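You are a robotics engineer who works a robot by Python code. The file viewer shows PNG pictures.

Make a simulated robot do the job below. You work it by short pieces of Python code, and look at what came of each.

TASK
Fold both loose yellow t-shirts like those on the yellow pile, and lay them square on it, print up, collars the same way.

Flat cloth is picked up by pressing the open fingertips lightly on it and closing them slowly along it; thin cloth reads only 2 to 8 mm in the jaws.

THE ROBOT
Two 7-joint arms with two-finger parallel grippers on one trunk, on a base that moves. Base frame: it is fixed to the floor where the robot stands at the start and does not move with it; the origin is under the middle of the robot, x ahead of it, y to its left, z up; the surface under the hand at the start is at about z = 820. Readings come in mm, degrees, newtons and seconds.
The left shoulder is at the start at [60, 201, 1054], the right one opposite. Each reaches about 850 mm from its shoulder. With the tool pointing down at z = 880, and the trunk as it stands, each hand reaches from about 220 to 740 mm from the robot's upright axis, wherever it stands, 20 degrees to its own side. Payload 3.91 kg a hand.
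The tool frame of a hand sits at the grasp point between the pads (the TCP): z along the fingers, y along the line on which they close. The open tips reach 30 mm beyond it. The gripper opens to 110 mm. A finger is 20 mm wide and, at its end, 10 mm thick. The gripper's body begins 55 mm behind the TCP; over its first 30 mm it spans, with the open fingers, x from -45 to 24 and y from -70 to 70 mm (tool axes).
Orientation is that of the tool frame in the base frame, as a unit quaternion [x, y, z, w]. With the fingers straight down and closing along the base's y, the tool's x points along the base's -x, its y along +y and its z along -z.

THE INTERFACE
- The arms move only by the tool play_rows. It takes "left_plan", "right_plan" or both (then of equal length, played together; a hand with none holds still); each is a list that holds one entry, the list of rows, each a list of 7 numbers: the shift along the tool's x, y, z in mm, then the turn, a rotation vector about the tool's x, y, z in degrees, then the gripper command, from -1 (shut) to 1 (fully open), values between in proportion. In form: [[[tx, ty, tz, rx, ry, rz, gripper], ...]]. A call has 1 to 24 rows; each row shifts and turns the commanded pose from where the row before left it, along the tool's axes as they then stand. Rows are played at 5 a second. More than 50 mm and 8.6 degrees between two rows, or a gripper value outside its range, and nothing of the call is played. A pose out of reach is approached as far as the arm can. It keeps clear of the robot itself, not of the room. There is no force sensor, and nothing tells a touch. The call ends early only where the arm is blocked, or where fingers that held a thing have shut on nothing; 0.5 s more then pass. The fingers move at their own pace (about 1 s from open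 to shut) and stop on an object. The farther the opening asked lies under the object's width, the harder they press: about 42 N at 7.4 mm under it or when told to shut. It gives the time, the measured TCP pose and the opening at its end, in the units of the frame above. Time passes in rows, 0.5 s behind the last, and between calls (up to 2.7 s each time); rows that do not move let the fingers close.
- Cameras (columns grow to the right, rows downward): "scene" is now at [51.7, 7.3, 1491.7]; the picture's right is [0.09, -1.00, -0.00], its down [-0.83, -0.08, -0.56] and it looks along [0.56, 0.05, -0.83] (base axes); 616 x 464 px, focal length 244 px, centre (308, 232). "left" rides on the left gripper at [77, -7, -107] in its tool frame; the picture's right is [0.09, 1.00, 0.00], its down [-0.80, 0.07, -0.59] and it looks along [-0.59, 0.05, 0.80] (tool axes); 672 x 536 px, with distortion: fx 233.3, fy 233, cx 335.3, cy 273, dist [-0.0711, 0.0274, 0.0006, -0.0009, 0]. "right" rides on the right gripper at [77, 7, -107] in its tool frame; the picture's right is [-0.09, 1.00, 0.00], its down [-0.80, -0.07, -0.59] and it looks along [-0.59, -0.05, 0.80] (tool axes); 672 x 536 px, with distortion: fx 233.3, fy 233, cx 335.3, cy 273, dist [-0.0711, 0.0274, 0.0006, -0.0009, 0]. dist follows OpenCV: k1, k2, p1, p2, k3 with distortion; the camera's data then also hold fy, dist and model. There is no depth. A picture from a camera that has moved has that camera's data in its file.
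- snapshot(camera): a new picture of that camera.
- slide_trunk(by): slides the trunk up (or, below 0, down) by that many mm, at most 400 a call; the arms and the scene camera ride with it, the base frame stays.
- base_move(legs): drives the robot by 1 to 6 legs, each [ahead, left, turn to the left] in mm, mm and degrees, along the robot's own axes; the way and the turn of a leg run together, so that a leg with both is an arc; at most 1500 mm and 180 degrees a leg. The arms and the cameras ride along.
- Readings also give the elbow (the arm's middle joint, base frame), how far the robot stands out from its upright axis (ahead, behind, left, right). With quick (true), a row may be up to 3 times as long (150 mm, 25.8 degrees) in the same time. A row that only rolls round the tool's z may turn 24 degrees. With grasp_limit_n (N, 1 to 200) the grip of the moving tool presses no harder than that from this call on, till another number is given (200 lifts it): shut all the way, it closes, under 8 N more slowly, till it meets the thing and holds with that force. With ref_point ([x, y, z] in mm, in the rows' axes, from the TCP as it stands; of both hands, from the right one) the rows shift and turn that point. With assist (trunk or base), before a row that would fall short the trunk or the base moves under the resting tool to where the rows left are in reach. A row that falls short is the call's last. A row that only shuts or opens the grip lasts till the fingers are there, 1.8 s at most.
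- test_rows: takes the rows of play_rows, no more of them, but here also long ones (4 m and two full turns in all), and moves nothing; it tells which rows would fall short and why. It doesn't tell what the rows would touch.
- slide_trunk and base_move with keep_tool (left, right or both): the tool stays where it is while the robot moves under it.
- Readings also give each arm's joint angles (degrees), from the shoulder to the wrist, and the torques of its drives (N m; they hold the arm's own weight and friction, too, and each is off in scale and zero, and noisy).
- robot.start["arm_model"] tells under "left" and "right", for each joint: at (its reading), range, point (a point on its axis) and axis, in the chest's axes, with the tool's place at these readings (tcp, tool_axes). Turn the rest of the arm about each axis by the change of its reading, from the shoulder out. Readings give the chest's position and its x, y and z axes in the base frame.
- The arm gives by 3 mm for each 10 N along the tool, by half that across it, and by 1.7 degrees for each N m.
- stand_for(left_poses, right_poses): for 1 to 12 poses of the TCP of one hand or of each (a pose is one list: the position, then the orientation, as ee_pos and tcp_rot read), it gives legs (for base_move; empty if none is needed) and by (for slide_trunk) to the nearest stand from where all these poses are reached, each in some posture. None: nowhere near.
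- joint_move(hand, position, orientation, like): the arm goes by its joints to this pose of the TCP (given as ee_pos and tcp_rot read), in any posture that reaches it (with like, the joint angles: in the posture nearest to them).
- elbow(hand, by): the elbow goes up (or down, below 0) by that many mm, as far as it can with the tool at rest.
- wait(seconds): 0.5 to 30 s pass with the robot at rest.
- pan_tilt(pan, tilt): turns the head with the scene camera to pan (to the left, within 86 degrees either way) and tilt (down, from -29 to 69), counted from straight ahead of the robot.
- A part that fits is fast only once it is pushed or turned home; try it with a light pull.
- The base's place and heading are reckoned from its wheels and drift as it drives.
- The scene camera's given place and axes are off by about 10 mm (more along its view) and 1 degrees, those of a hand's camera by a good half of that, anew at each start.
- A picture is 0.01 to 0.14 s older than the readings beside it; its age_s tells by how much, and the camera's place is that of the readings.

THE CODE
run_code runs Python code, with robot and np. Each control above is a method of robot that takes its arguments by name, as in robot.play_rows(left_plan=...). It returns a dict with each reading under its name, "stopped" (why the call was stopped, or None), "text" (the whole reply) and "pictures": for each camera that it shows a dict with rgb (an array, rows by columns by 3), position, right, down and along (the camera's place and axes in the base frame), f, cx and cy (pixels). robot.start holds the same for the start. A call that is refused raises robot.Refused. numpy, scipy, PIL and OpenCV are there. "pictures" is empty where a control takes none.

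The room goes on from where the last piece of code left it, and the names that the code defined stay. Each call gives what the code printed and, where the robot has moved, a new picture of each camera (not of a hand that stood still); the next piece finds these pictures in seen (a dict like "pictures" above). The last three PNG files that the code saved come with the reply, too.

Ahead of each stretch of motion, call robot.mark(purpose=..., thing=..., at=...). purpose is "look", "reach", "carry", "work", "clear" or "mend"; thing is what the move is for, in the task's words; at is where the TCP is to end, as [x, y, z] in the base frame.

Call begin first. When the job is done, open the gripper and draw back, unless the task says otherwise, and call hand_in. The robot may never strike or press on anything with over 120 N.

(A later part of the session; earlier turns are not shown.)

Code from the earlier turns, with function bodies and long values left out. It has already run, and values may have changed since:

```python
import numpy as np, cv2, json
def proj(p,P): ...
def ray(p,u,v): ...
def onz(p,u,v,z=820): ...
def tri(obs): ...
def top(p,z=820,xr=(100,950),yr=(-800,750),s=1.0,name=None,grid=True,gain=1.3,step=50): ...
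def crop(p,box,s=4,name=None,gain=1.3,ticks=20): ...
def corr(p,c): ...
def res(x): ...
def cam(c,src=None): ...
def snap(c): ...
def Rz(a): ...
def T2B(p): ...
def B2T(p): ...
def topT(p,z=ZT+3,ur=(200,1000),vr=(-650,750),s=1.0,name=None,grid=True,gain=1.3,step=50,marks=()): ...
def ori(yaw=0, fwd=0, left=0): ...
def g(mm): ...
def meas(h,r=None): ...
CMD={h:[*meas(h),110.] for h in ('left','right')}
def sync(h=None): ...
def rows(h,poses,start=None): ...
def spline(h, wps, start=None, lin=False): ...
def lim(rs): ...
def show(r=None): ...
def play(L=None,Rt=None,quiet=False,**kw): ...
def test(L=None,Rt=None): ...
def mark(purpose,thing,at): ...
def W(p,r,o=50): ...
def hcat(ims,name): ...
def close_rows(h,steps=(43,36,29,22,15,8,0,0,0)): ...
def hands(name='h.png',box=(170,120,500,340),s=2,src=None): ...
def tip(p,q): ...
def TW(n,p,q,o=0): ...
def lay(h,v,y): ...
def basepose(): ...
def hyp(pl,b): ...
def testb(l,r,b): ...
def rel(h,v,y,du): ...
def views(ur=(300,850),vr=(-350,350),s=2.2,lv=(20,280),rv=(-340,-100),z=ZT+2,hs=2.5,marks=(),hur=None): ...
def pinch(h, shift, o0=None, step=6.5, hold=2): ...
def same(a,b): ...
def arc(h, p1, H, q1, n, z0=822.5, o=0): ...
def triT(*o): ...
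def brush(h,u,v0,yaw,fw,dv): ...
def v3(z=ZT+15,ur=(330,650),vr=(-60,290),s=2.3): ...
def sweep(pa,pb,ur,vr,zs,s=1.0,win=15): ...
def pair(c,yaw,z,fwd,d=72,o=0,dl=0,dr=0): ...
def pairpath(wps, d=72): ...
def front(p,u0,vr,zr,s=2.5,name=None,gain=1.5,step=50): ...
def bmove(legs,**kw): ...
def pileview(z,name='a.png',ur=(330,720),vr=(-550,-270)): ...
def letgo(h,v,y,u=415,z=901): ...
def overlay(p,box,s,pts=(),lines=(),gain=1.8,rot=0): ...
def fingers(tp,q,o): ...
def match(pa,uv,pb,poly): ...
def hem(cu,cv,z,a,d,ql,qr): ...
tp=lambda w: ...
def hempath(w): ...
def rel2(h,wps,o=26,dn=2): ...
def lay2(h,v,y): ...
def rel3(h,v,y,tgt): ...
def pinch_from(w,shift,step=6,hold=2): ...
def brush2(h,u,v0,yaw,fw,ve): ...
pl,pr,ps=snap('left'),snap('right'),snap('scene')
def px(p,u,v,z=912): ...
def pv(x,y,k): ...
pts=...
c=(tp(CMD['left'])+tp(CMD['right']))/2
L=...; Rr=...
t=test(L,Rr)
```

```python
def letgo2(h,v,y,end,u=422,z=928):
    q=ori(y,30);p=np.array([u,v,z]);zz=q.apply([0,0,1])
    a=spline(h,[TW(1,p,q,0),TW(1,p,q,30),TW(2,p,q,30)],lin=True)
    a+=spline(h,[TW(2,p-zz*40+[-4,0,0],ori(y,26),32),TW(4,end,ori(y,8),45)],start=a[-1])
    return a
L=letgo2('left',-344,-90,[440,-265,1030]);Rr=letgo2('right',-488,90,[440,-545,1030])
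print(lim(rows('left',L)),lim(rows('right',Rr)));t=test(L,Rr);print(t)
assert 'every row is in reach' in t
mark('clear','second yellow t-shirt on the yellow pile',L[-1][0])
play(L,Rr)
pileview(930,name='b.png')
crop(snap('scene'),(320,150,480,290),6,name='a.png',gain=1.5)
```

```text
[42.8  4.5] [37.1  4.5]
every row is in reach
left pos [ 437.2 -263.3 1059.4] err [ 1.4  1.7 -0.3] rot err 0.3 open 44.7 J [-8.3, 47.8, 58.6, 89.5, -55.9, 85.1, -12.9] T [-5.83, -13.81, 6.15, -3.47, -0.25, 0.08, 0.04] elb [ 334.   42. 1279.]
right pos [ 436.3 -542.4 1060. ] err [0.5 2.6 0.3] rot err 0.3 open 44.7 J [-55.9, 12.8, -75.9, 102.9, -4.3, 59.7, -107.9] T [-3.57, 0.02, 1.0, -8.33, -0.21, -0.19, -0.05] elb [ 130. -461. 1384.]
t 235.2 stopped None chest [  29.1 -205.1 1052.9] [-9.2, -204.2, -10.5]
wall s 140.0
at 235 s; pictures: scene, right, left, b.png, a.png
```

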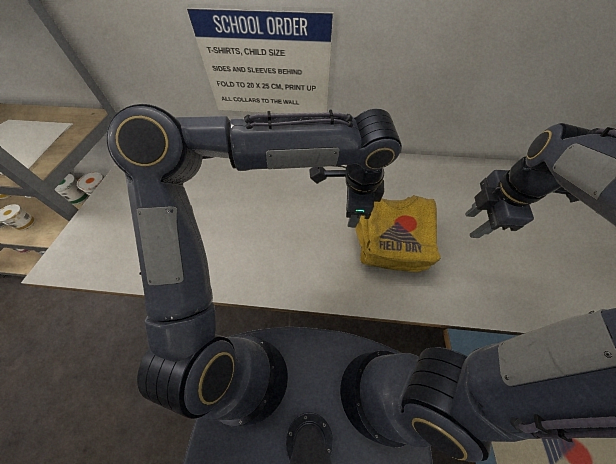

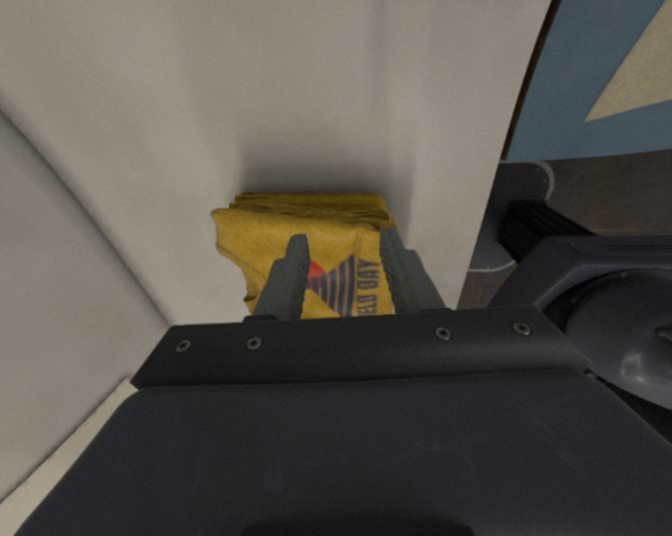

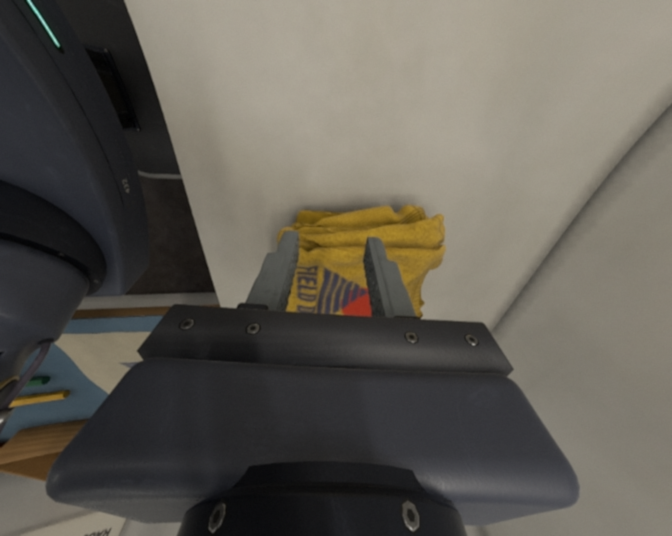

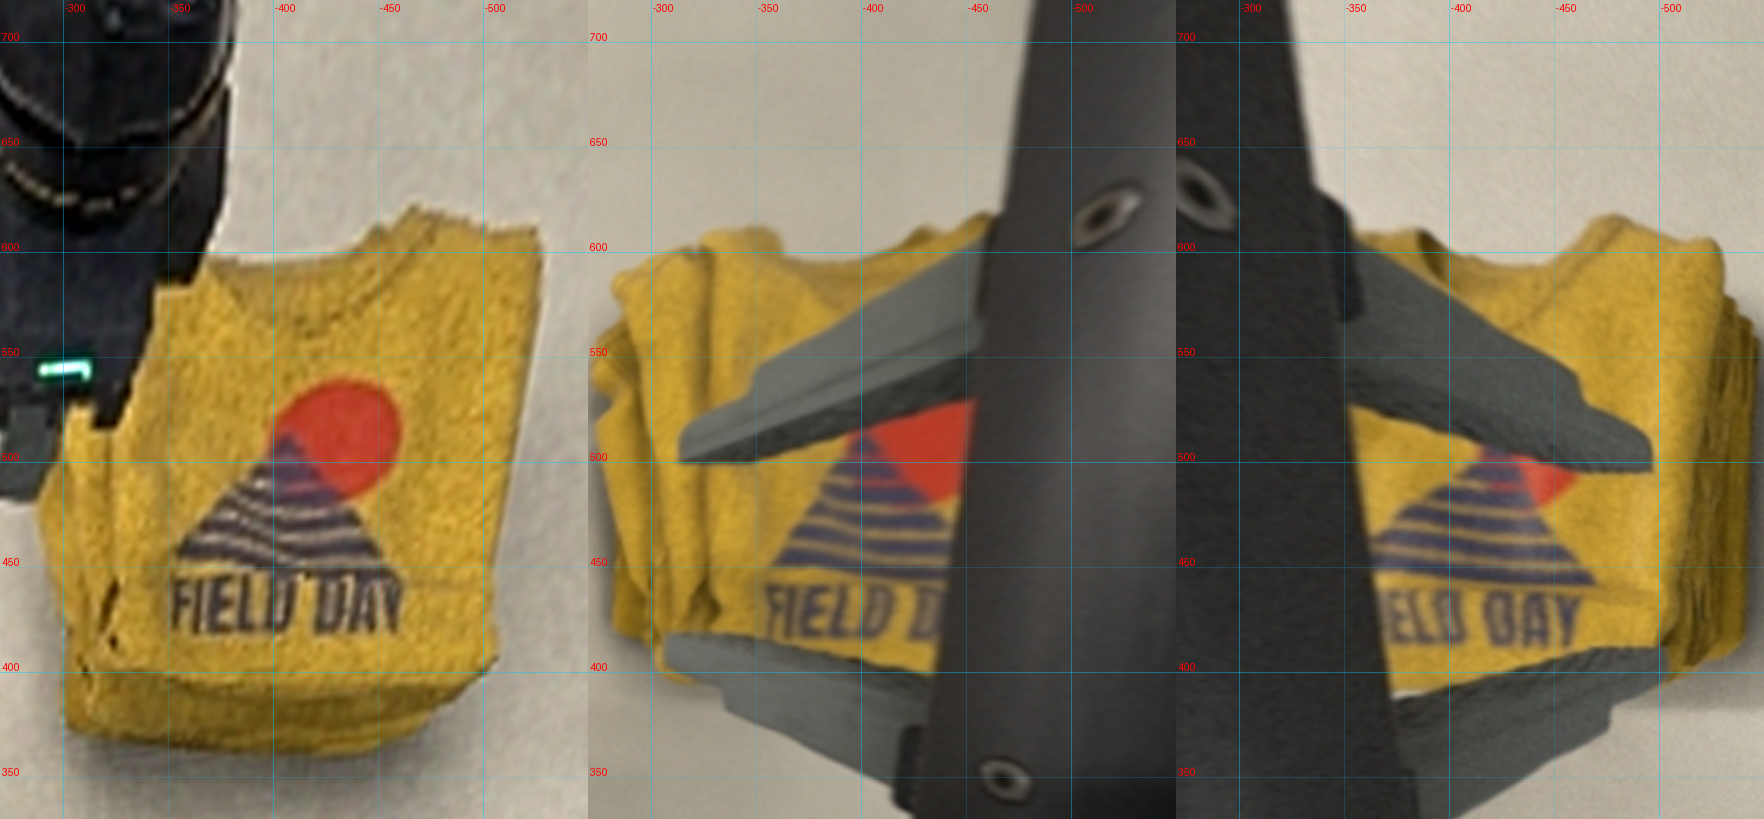

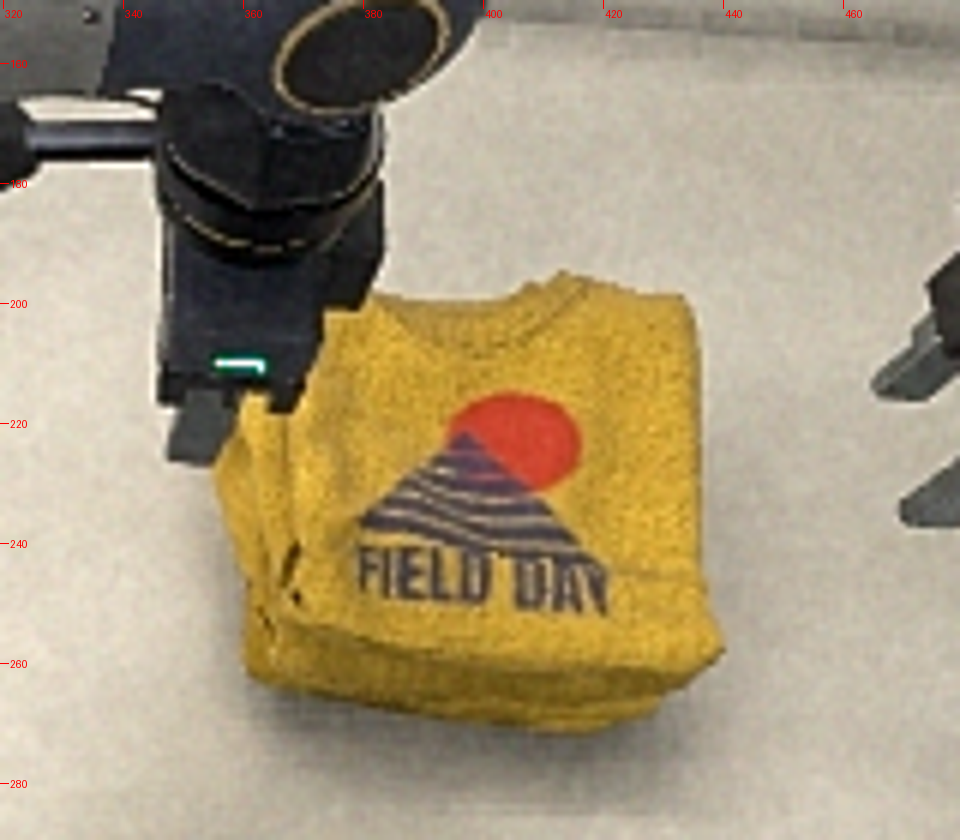

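```python
pl,pr,ps=snap('left'),snap('right'),snap('scene')
crop(pl,(265,185,465,325),7,name='a.png',gain=1.9,ticks=10)
crop(pr,(200,180,410,325),7,name='b.png',gain=1.9,ticks=10)
crop(ps,(340,185,450,280),11,name='c.png',gain=1.4,ticks=10)
for p in (pl,pr,ps): print(np.round(B2T(p['position'])))
```

```text
[ 419. -185. 1169.]
[ 418. -615. 1161.]
[  81. -197. 1496.]
at 235 s; pictures: a.png, b.png, c.png
```

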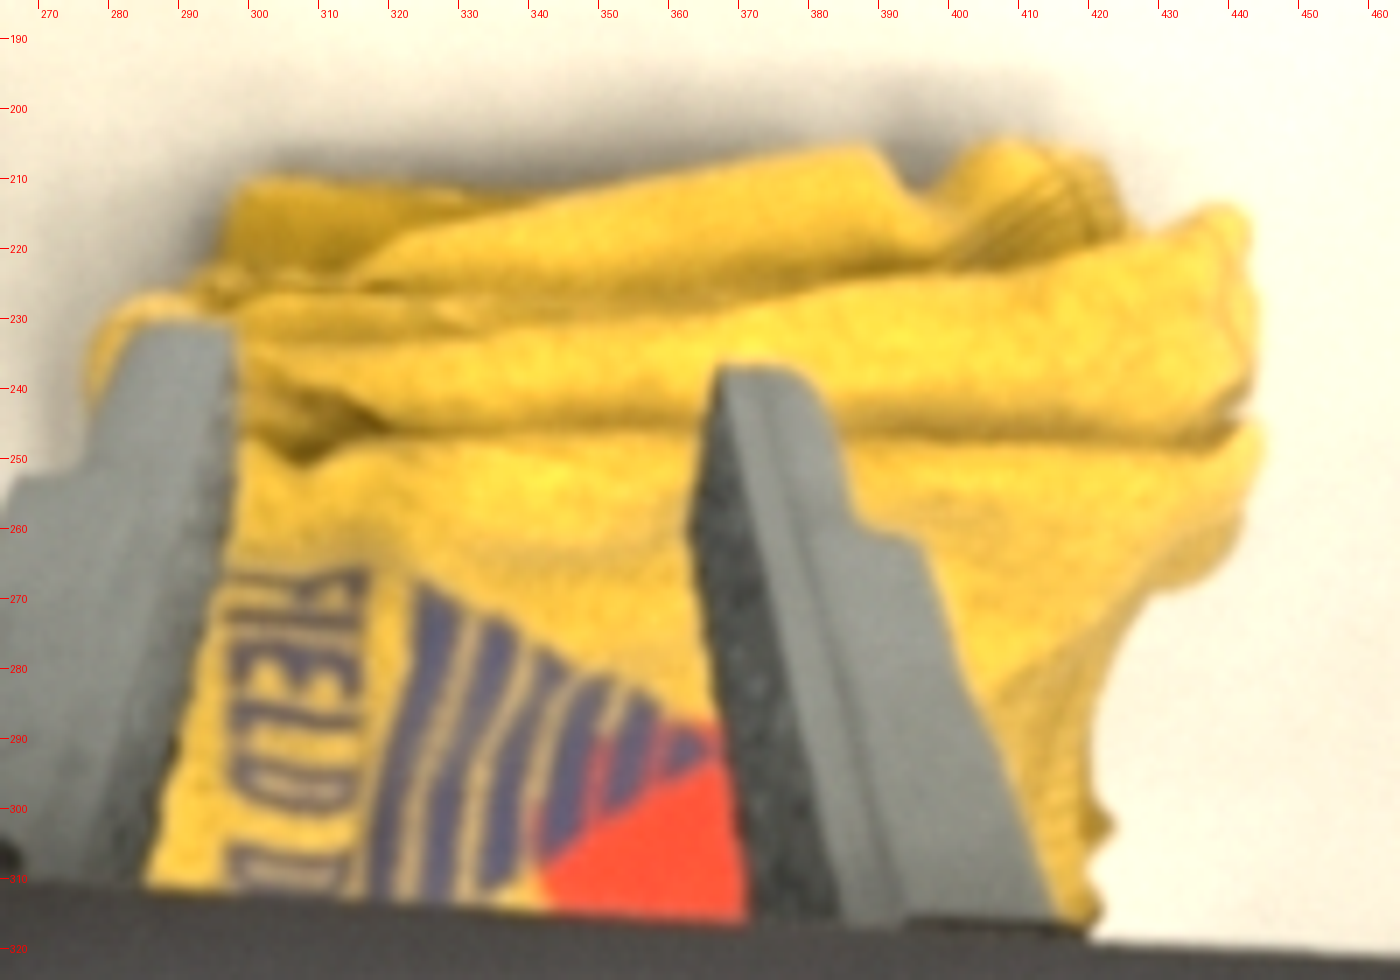

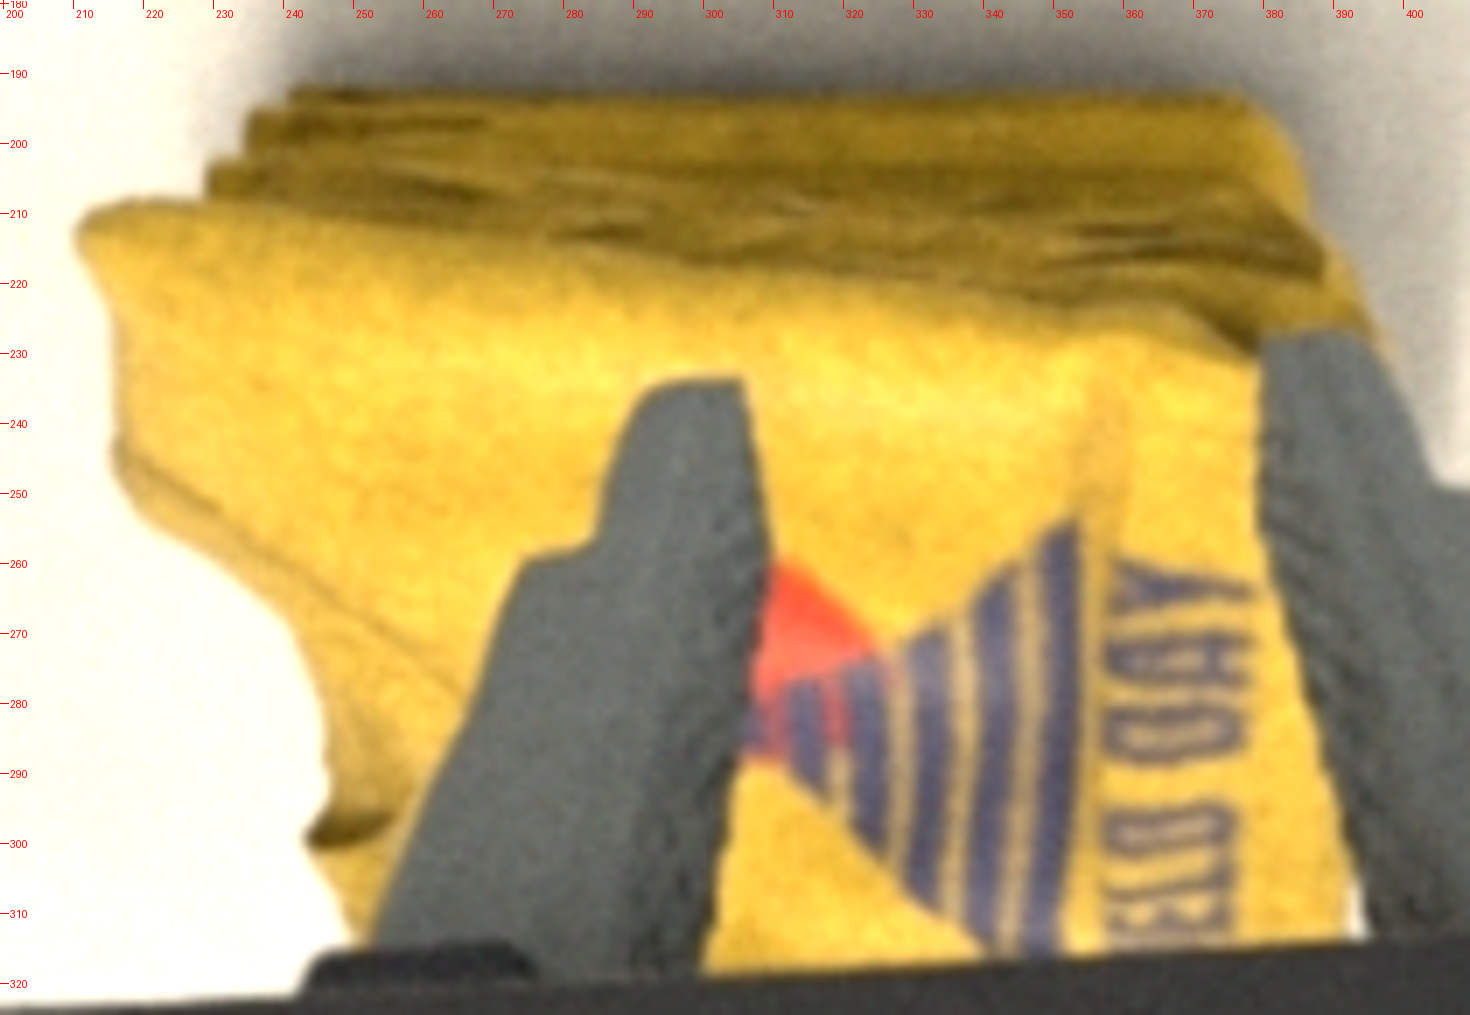

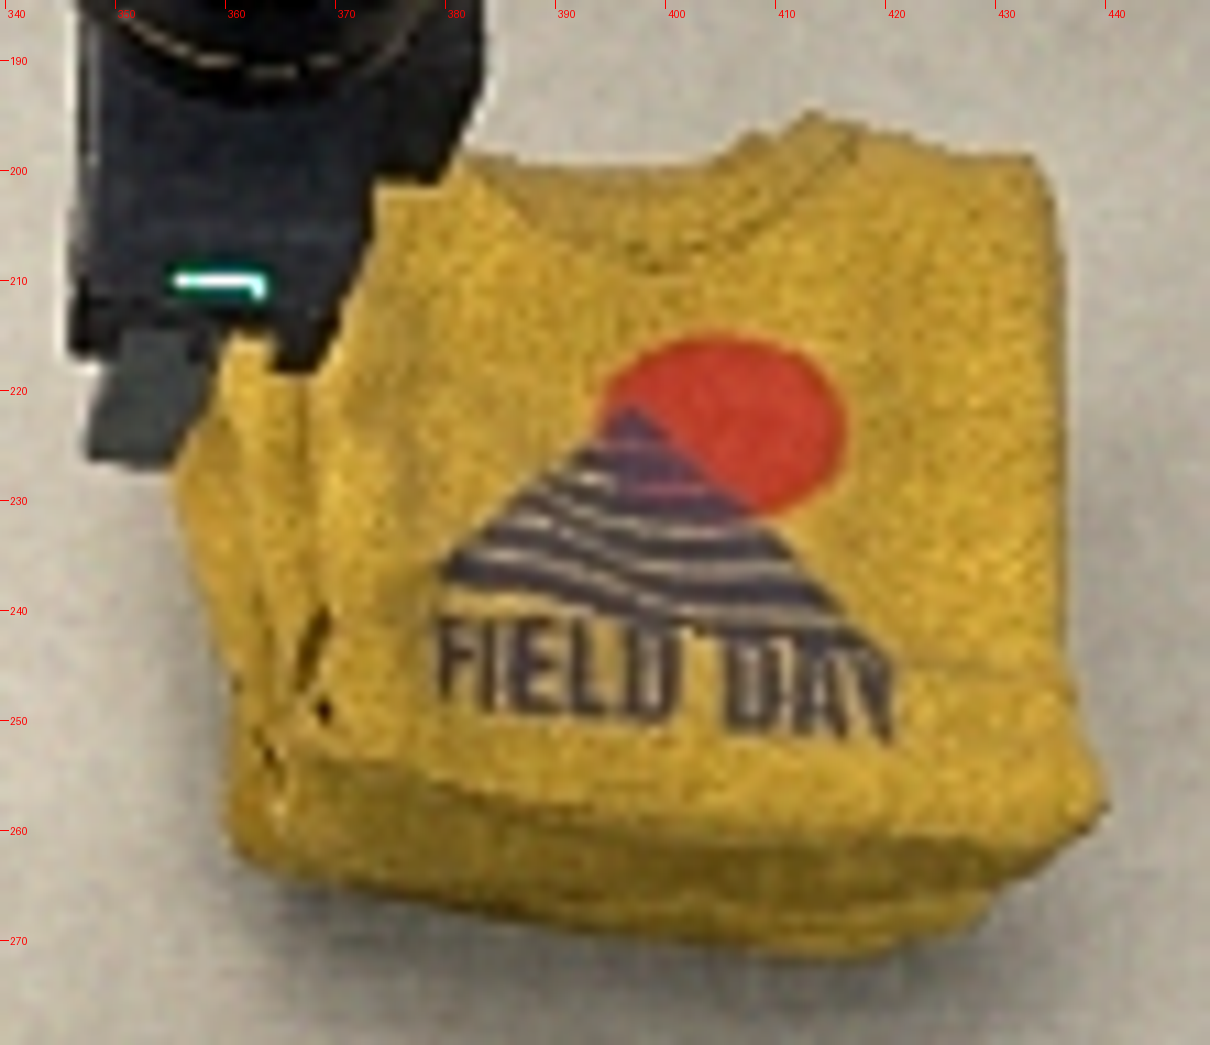

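```python
print('apex',triT((ps,396.5,221.5),(pl,366,291.5)))
print('baseL',triT((ps,379,237),(pl,323,266)))
print('baseR',triT((ps,421,245),(pr,353,253)))
print('D',triT((ps,405.5,251),(pl,297,305),(pr,376,288)))
print('shoulderR',triT((ps,434,200),(pr,211,212)))
print('collarTipR',triT((ps,413.5,195),(pr,217,250)),triT((ps,413.5,195),(pl,421,314)))
print('small tip',triT((ps,408,197),(pl,423,302)))
print('collarTipL',triT((ps,377,193.5),(pl,437,265),(pr,244,300)))
print('shoulderL',triT((ps,368,194),(pl,444,246)))
print('hole nose',triT((ps,368.5,249),(pl,298,241)), triT((ps,368.5,243),(pl,312,243)))
print('bulge1',match(ps,(355,229),pl,[(330,216),(360,210),(388,205)]))
print('hem2 corner',triT((ps,363.5,196),(pl,440,216)))
for z in (880,900,920,940):
    print(z,[tuple(np.round(B2T(onz(pl,*q,z))[:2])) if 'onz' in globals() else None for q in [(388,205),(408,204),(438,214)]])
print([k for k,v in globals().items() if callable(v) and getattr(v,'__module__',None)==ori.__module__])
```

```text
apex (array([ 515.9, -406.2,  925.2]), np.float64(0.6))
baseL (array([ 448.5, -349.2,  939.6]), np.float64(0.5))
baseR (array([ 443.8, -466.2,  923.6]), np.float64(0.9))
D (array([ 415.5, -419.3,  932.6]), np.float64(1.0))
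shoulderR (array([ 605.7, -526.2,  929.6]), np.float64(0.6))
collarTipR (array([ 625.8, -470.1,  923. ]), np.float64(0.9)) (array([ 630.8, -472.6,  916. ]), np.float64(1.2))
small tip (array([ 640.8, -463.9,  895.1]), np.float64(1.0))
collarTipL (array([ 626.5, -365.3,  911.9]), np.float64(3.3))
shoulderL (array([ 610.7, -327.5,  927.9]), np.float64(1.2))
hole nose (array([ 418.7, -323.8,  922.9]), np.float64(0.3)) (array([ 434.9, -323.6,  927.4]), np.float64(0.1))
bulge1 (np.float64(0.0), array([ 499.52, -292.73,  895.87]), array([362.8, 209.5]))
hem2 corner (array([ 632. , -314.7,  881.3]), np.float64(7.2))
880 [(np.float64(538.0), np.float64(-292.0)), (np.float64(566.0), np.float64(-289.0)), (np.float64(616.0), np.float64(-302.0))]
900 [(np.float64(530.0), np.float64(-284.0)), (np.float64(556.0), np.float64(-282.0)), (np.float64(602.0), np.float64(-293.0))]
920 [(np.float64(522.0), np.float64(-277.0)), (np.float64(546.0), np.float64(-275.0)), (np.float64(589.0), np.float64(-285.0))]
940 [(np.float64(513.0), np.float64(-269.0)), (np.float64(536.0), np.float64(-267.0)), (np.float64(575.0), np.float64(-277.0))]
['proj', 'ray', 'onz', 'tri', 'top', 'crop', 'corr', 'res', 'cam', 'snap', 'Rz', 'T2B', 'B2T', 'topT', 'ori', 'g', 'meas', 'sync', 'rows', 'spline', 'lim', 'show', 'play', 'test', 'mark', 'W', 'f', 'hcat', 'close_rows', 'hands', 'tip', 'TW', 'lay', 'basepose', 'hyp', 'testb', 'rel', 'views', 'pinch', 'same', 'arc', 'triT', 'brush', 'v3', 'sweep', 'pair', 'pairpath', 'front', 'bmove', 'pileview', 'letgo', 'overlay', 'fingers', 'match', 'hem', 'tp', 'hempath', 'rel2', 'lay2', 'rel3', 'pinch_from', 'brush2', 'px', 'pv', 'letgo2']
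at 235 s; pictures: none, as the robot has not moved
```

```python
for z in (823,830,840):
    print(z,'left edge',[tuple(np.round(B2T(onz(pl,*q,z))[:2])) for q in [(301,210),(320,210.5),(340,211.5)]],'right edge',[tuple(np.round(B2T(onz(pr,*q,z))[:2])) for q in [(241,192.5),(310,193),(377,193)]])
for z in (870,880): print(z,'right edge upper',[tuple(np.round(B2T(onz(pr,*q,z))[:2])) for q in [(229,203),(310,208),(377,206)]])
# overlay a box of the pile on the three views
def box(v0,v1,u0,u1,z0,z1):
    Ls=[]
    for z in (z0,z1): Ls.append([(u0,v0,z),(u1,v0,z),(u1,v1,z),(u0,v1,z),(u0,v0,z)])
    for u in (u0,u1):
        for v in (v0,v1): Ls.append([(u,v,z0),(u,v,z1)])
    return Ls
B=box(-319,-515,405,620,824,880)
overlay(pl,np.array((265,185,465,325)),6,lines=B,gain=1.7).save('a.png')
overlay(pr,np.array((200,180,410,325)),6,lines=B,gain=1.7).save('b.png')
overlay(ps,np.array((340,185,450,280)),9,lines=B,gain=1.4).save('c.png')
```

```text
823 left edge [(np.float64(424.0), np.float64(-325.0)), (np.float64(453.0), np.float64(-325.0)), (np.float64(485.0), np.float64(-326.0))] right edge [(np.float64(624.0), np.float64(-515.0)), (np.float64(513.0), np.float64(-509.0)), (np.float64(414.0), np.float64(-506.0))]
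830 left edge [(np.float64(423.0), np.float64(-322.0)), (np.float64(452.0), np.float64(-322.0)), (np.float64(483.0), np.float64(-323.0))] right edge [(np.float64(620.0), np.float64(-517.0)), (np.float64(511.0), np.float64(-512.0)), (np.float64(415.0), np.float64(-508.0))]
840 left edge [(np.float64(423.0), np.float64(-318.0)), (np.float64(451.0), np.float64(-318.0)), (np.float64(481.0), np.float64(-319.0))] right edge [(np.float64(614.0), np.float64(-520.0)), (np.float64(508.0), np.float64(-515.0)), (np.float64(415.0), np.float64(-512.0))]
870 right edge upper [(np.float64(619.0), np.float64(-516.0)), (np.float64(503.0), np.float64(-504.0)), (np.float64(415.0), np.float64(-504.0))]
880 right edge upper [(np.float64(612.0), np.float64(-519.0)), (np.float64(500.0), np.float64(-508.0)), (np.float64(415.0), np.float64(-508.0))]
at 235 s; pictures: a.png, b.png, c.png
```

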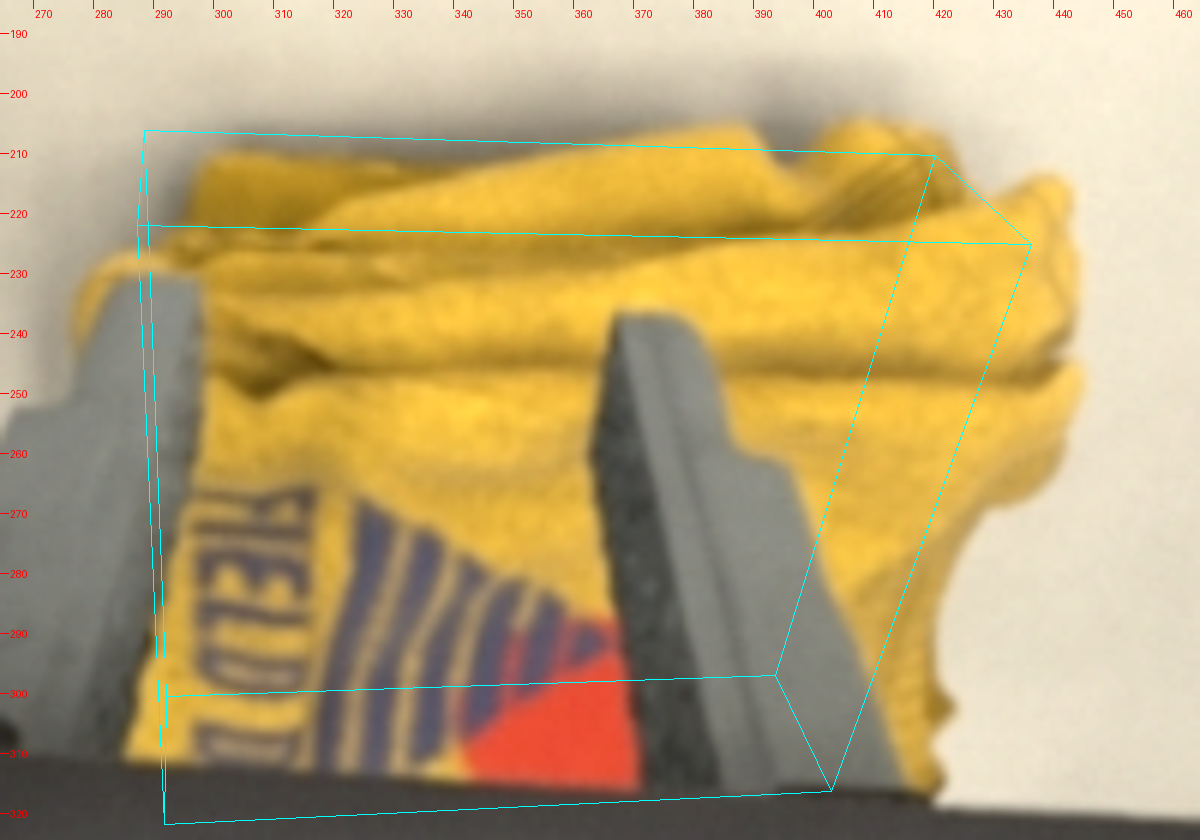

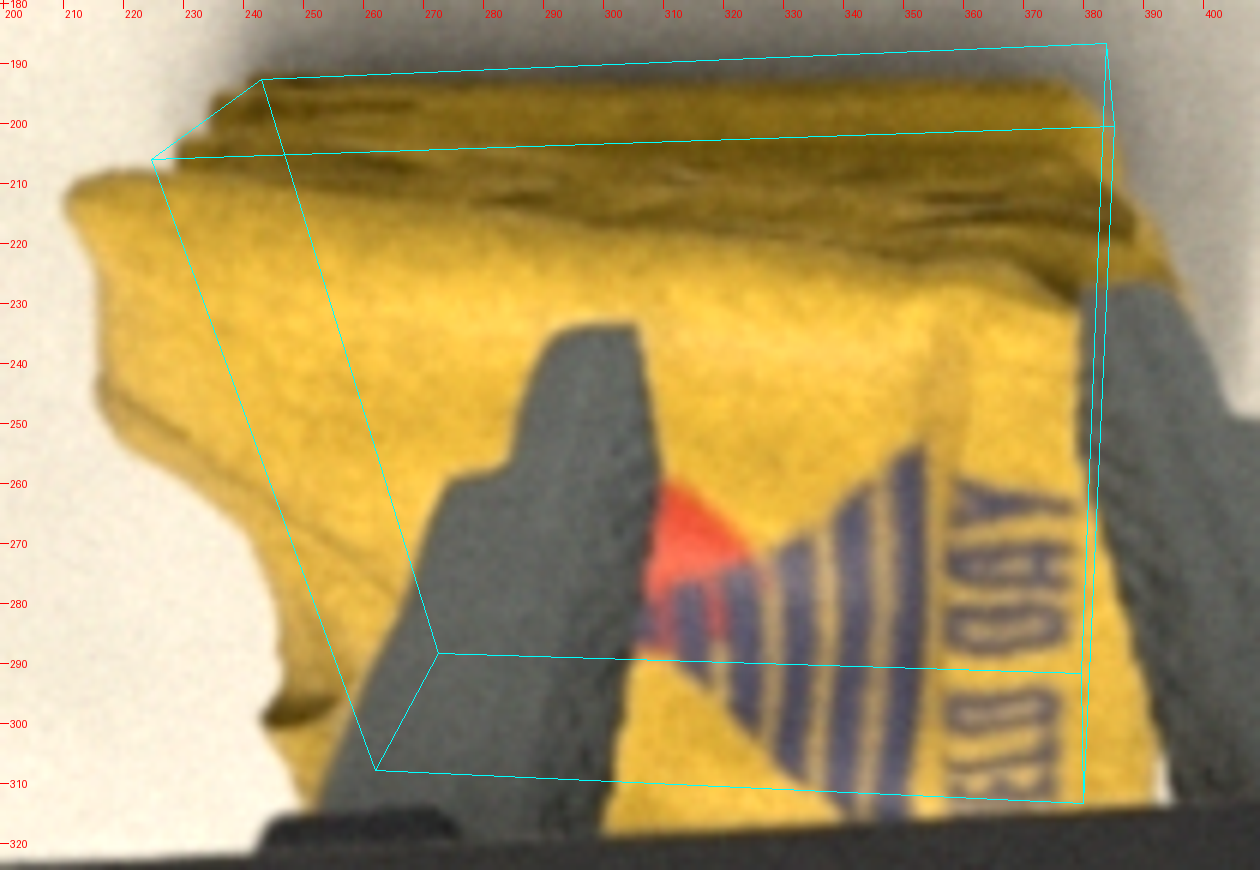

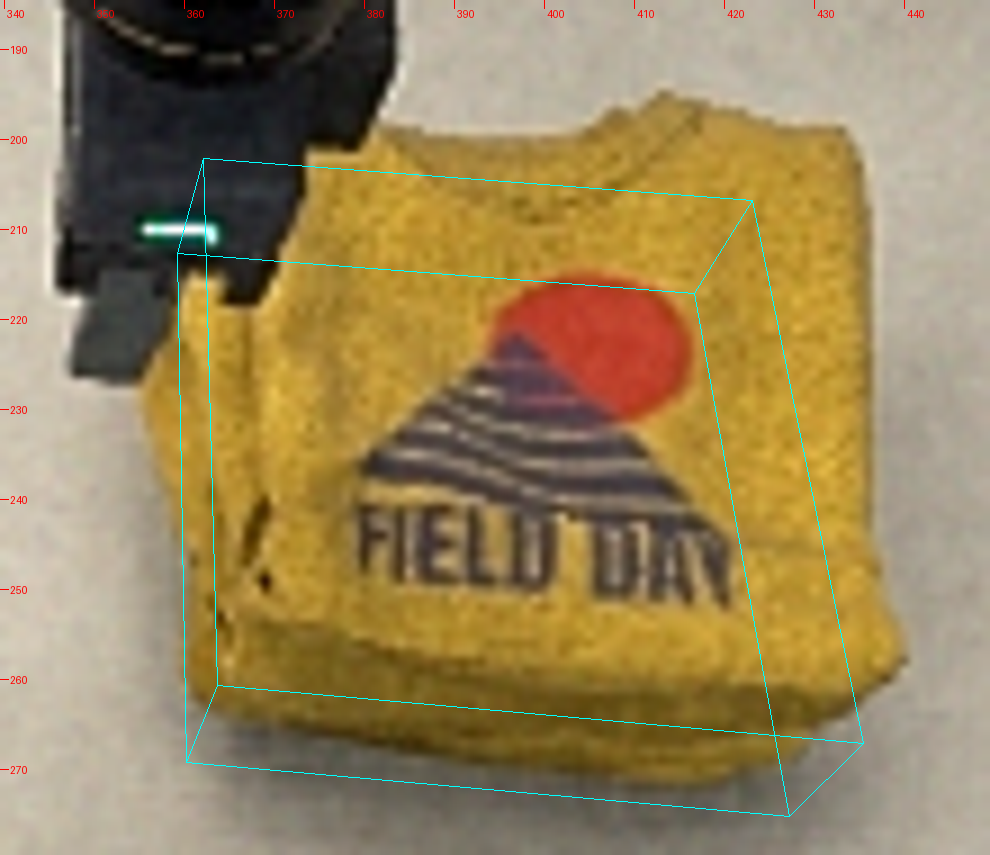

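```python
ql=ori(-90);qr=ori(90)
L=spline('left',[TW(3,[515,-252,965],ori(-90,3),43),TW(4,[547,-256,876],ql,42)])
Rr=spline('right',[TW(3,[535,-562,985],ori(90,3),42),TW(4,[578,-562,908],qr,40)])
L+=spline('left',[TW(2,[547,-282,874],ql,42),TW(4,[547,-311,876],ql,42),TW(1,[547,-311,876],ql,42),TW(3,[547,-262,878],ql,42)],start=L[-1],lin=True)
Rr+=spline('right',[TW(2,[578,-544,906],qr,40),TW(4,[578,-523,906],qr,40),TW(1,[578,-523,906],qr,40),TW(3,[578,-566,908],qr,40)],start=Rr[-1],lin=True)
print(len(L),lim(rows('left',L)),lim(rows('right',Rr)));t=test(L,Rr);print(t)
assert 'every row is in reach' in t
mark('reach','sides of the two folded t-shirts on the yellow pile',L[6][0])
play(L[:7],Rr[:7],quiet=True)
pl,pr,ps=snap('left'),snap('right'),snap('scene')
hcat([crop(pl,(130,120,520,330),2,gain=1.8),crop(pr,(200,120,590,330),2,gain=1.8)],'a.png')
show()
```

```text
17 [39.1  1.7] [43.1  1.7]
every row is in reach
left pos [ 548.3 -255.   906.1] err [1.3 1.  0.1] rot err 0.2 open 41.7 J [-4.1, 69.5, 48.8, 72.2, -64.2, 78.7, -27.7] T [-7.39, -18.95, 6.51, -1.73, -0.07, -0.06, 0.11] elb [ 403.   17. 1173.]
right pos [ 577.3 -560.   938. ] err [-0.7  2.   0. ] rot err 0.0 open 41.7 J [-15.0, 48.8, -51.7, 74.3, 20.0, 63.0, -120.1] T [-8.81, -11.62, -2.43, -7.47, -0.1, -0.12, -0.12] elb [ 333. -421. 1286.]
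t 237.1 stopped None chest [  30.1 -205.1 1053.7] [-9.1, -204.2, -10.5]
at 237 s; pictures: scene, right, left, a.png
```

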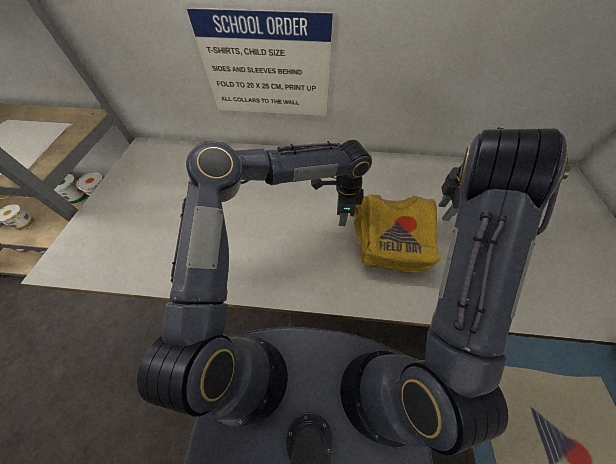

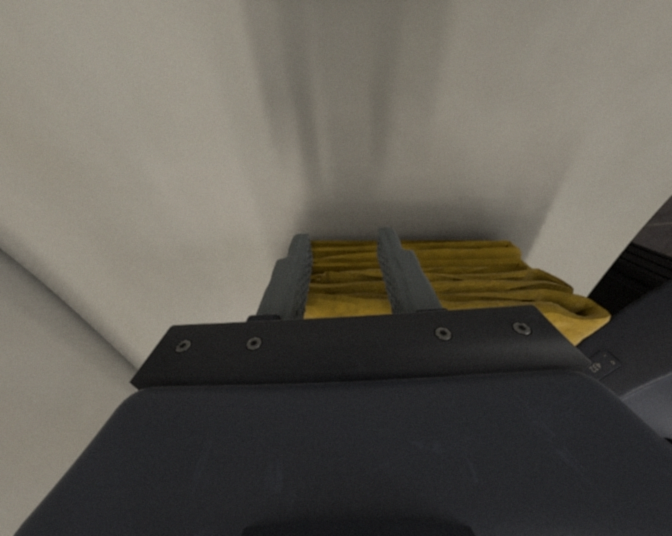

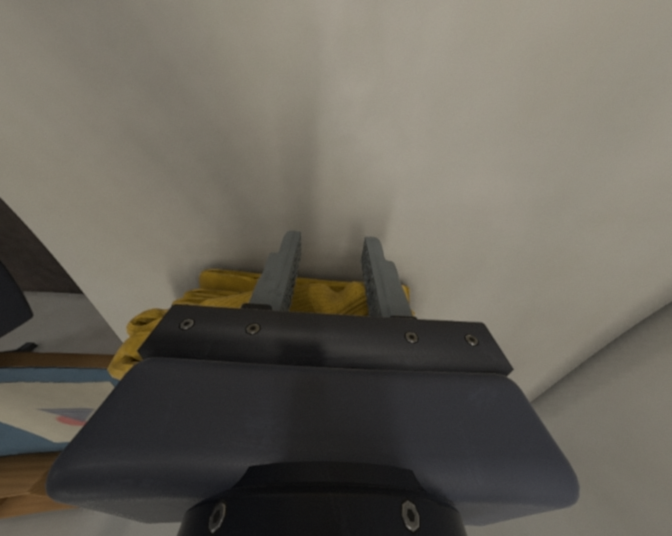

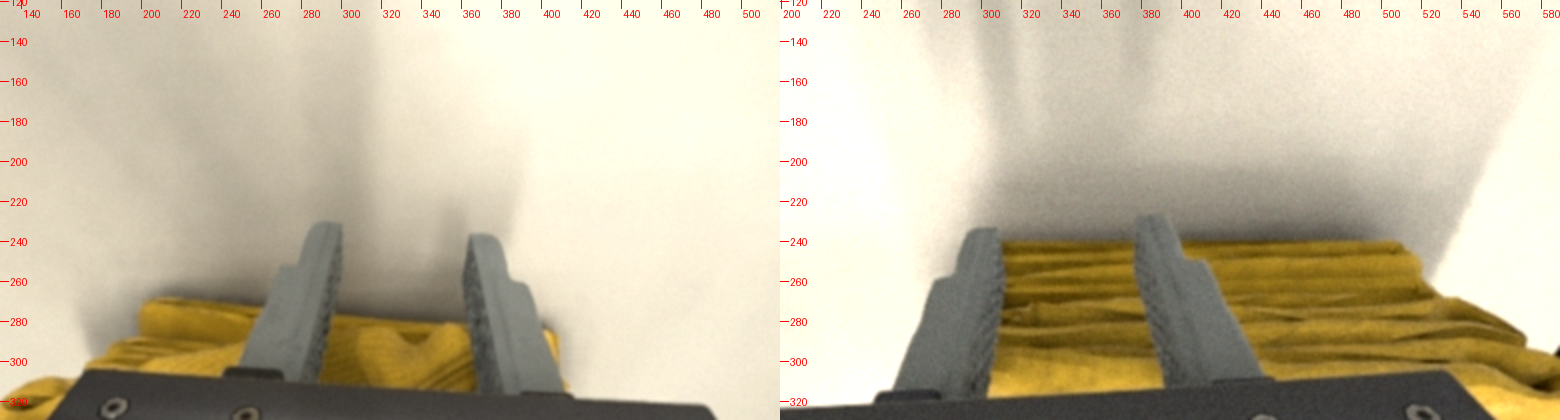

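```python
for z in (850,860,870,880,890,900):
    print(z,[tuple(np.round(B2T(onz(pl,*q,z))[:2]).astype(int).tolist()) for q in [(318,282),(352,281),(205,268),(400,284)]])
crop(pl,(190,250,420,325),6,name='a.png',gain=2.2,ticks=10)
crop(ps,(335,185,450,280),10,name='c.png',gain=1.4,ticks=10)
```

```text
850 [(540, -313), (571, -309), (438, -305), (616, -309)]
860 [(540, -305), (569, -301), (444, -298), (612, -301)]
870 [(540, -297), (568, -294), (450, -290), (608, -293)]
880 [(541, -289), (566, -286), (457, -282), (603, -286)]
890 [(541, -281), (565, -278), (463, -275), (599, -278)]
900 [(541, -272), (563, -270), (470, -267), (595, -270)]
at 237 s; pictures: a.png, c.png
```

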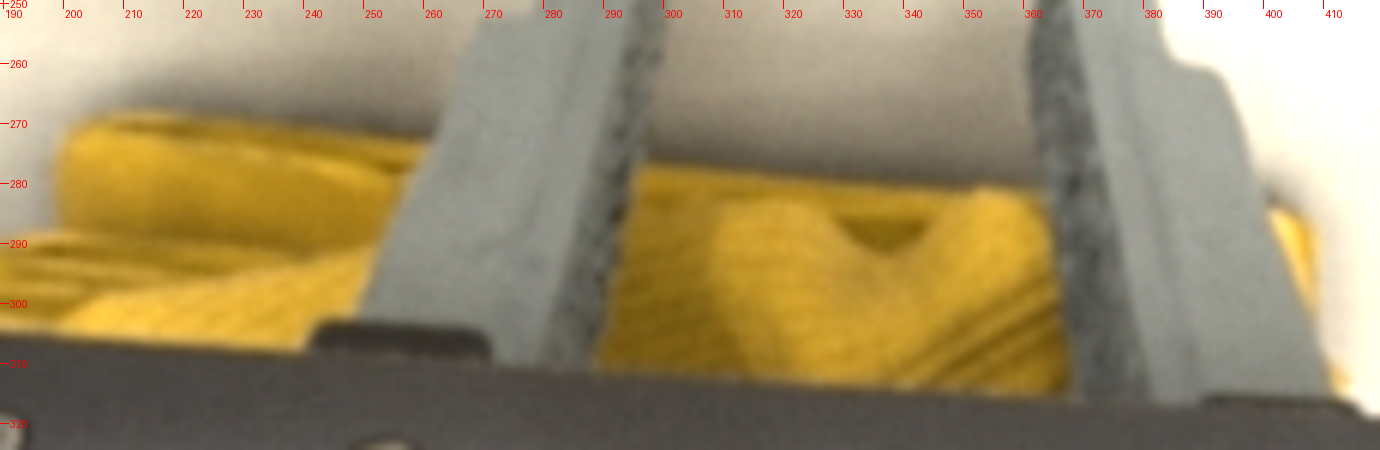

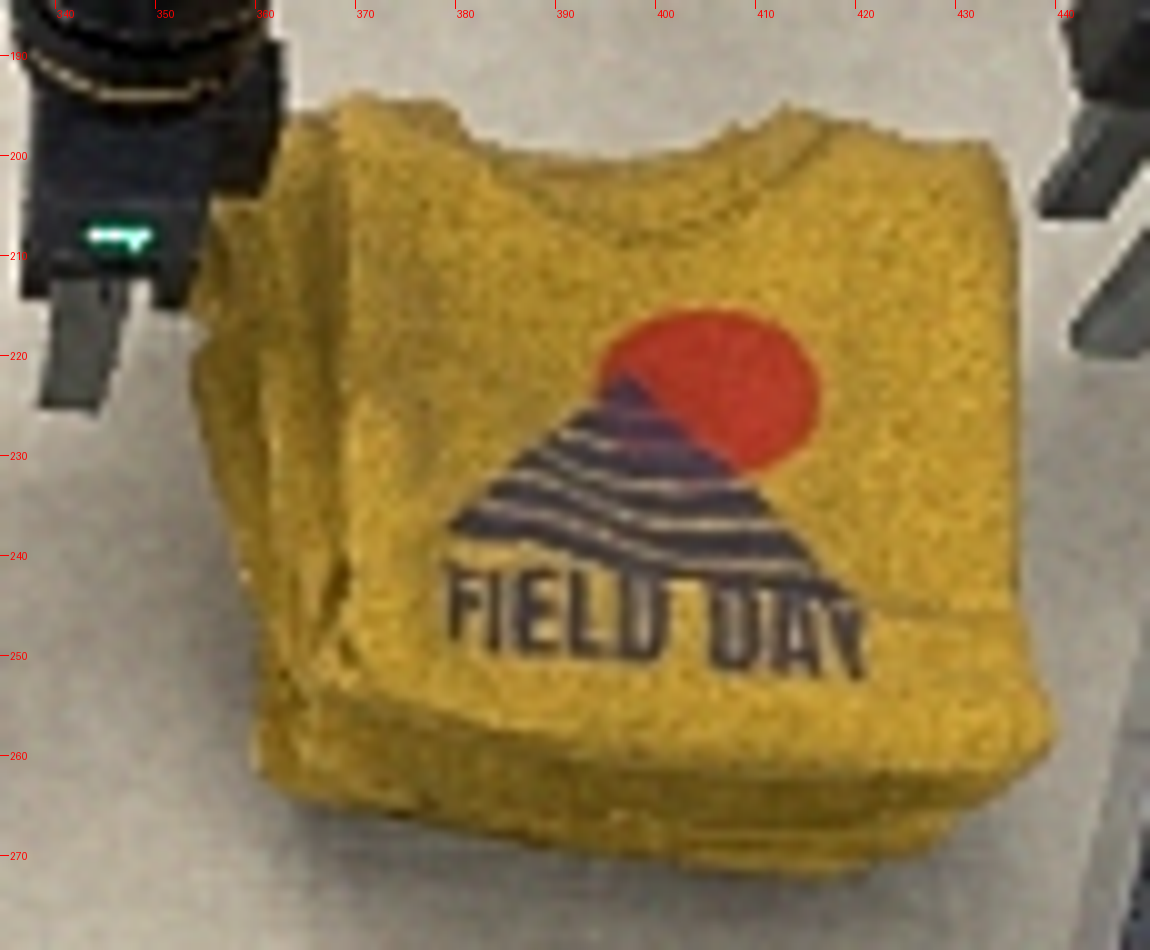

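```python
L=spline('left',[TW(2,[550,-275,864],ql,34),TW(4,[551,-311,874],ql,34),TW(1,[551,-313,880],ql,34),TW(3,[549,-262,884],ql,34)],lin=True)
Rr=spline('right',[TW(2,[578,-544,906],qr,40),TW(4,[578,-524,906],qr,40),TW(1,[578,-524,906],qr,40),TW(3,[578,-566,910],qr,40)],lin=True)
t=test(L,Rr);print(t)
assert 'every row is in reach' in t
mark('work','square the two folded t-shirts on the yellow pile',L[6][0])
play(L,Rr)
pl,pr,ps=snap('left'),snap('right'),snap('scene')
hcat([crop(pl,(130,200,520,330),2,gain=2),crop(pr,(200,200,590,330),2,gain=1.8)],'a.png')
crop(ps,(335,185,450,280),10,name='c.png',gain=1.4,ticks=10)
```

```text
every row is in reach
left pos [ 549.8 -260.9  914.6] err [0.8 1.1 0.6] rot err 0.2 open 33.9 J [-5.2, 69.4, 49.1, 70.6, -63.6, 79.8, -28.0] T [-7.79, -18.54, 6.98, -2.21, 0.01, 0.22, 0.01] elb [ 402.   11. 1176.]
right pos [ 577.9 -564.2  939.9] err [-0.1  1.8 -0.1] rot err 0.3 open 40.8 J [-14.4, 48.8, -51.7, 73.5, 20.1, 63.7, -120.4] T [-9.09, -11.83, -2.86, -7.36, -0.13, -0.13, -0.1] elb [ 334. -422. 1285.]
t 239.7 stopped None chest [  30.1 -205.2 1054.2] [-9.1, -204.2, -10.5]
wall s 94.7
at 240 s; pictures: scene, right, left, a.png, c.png
```

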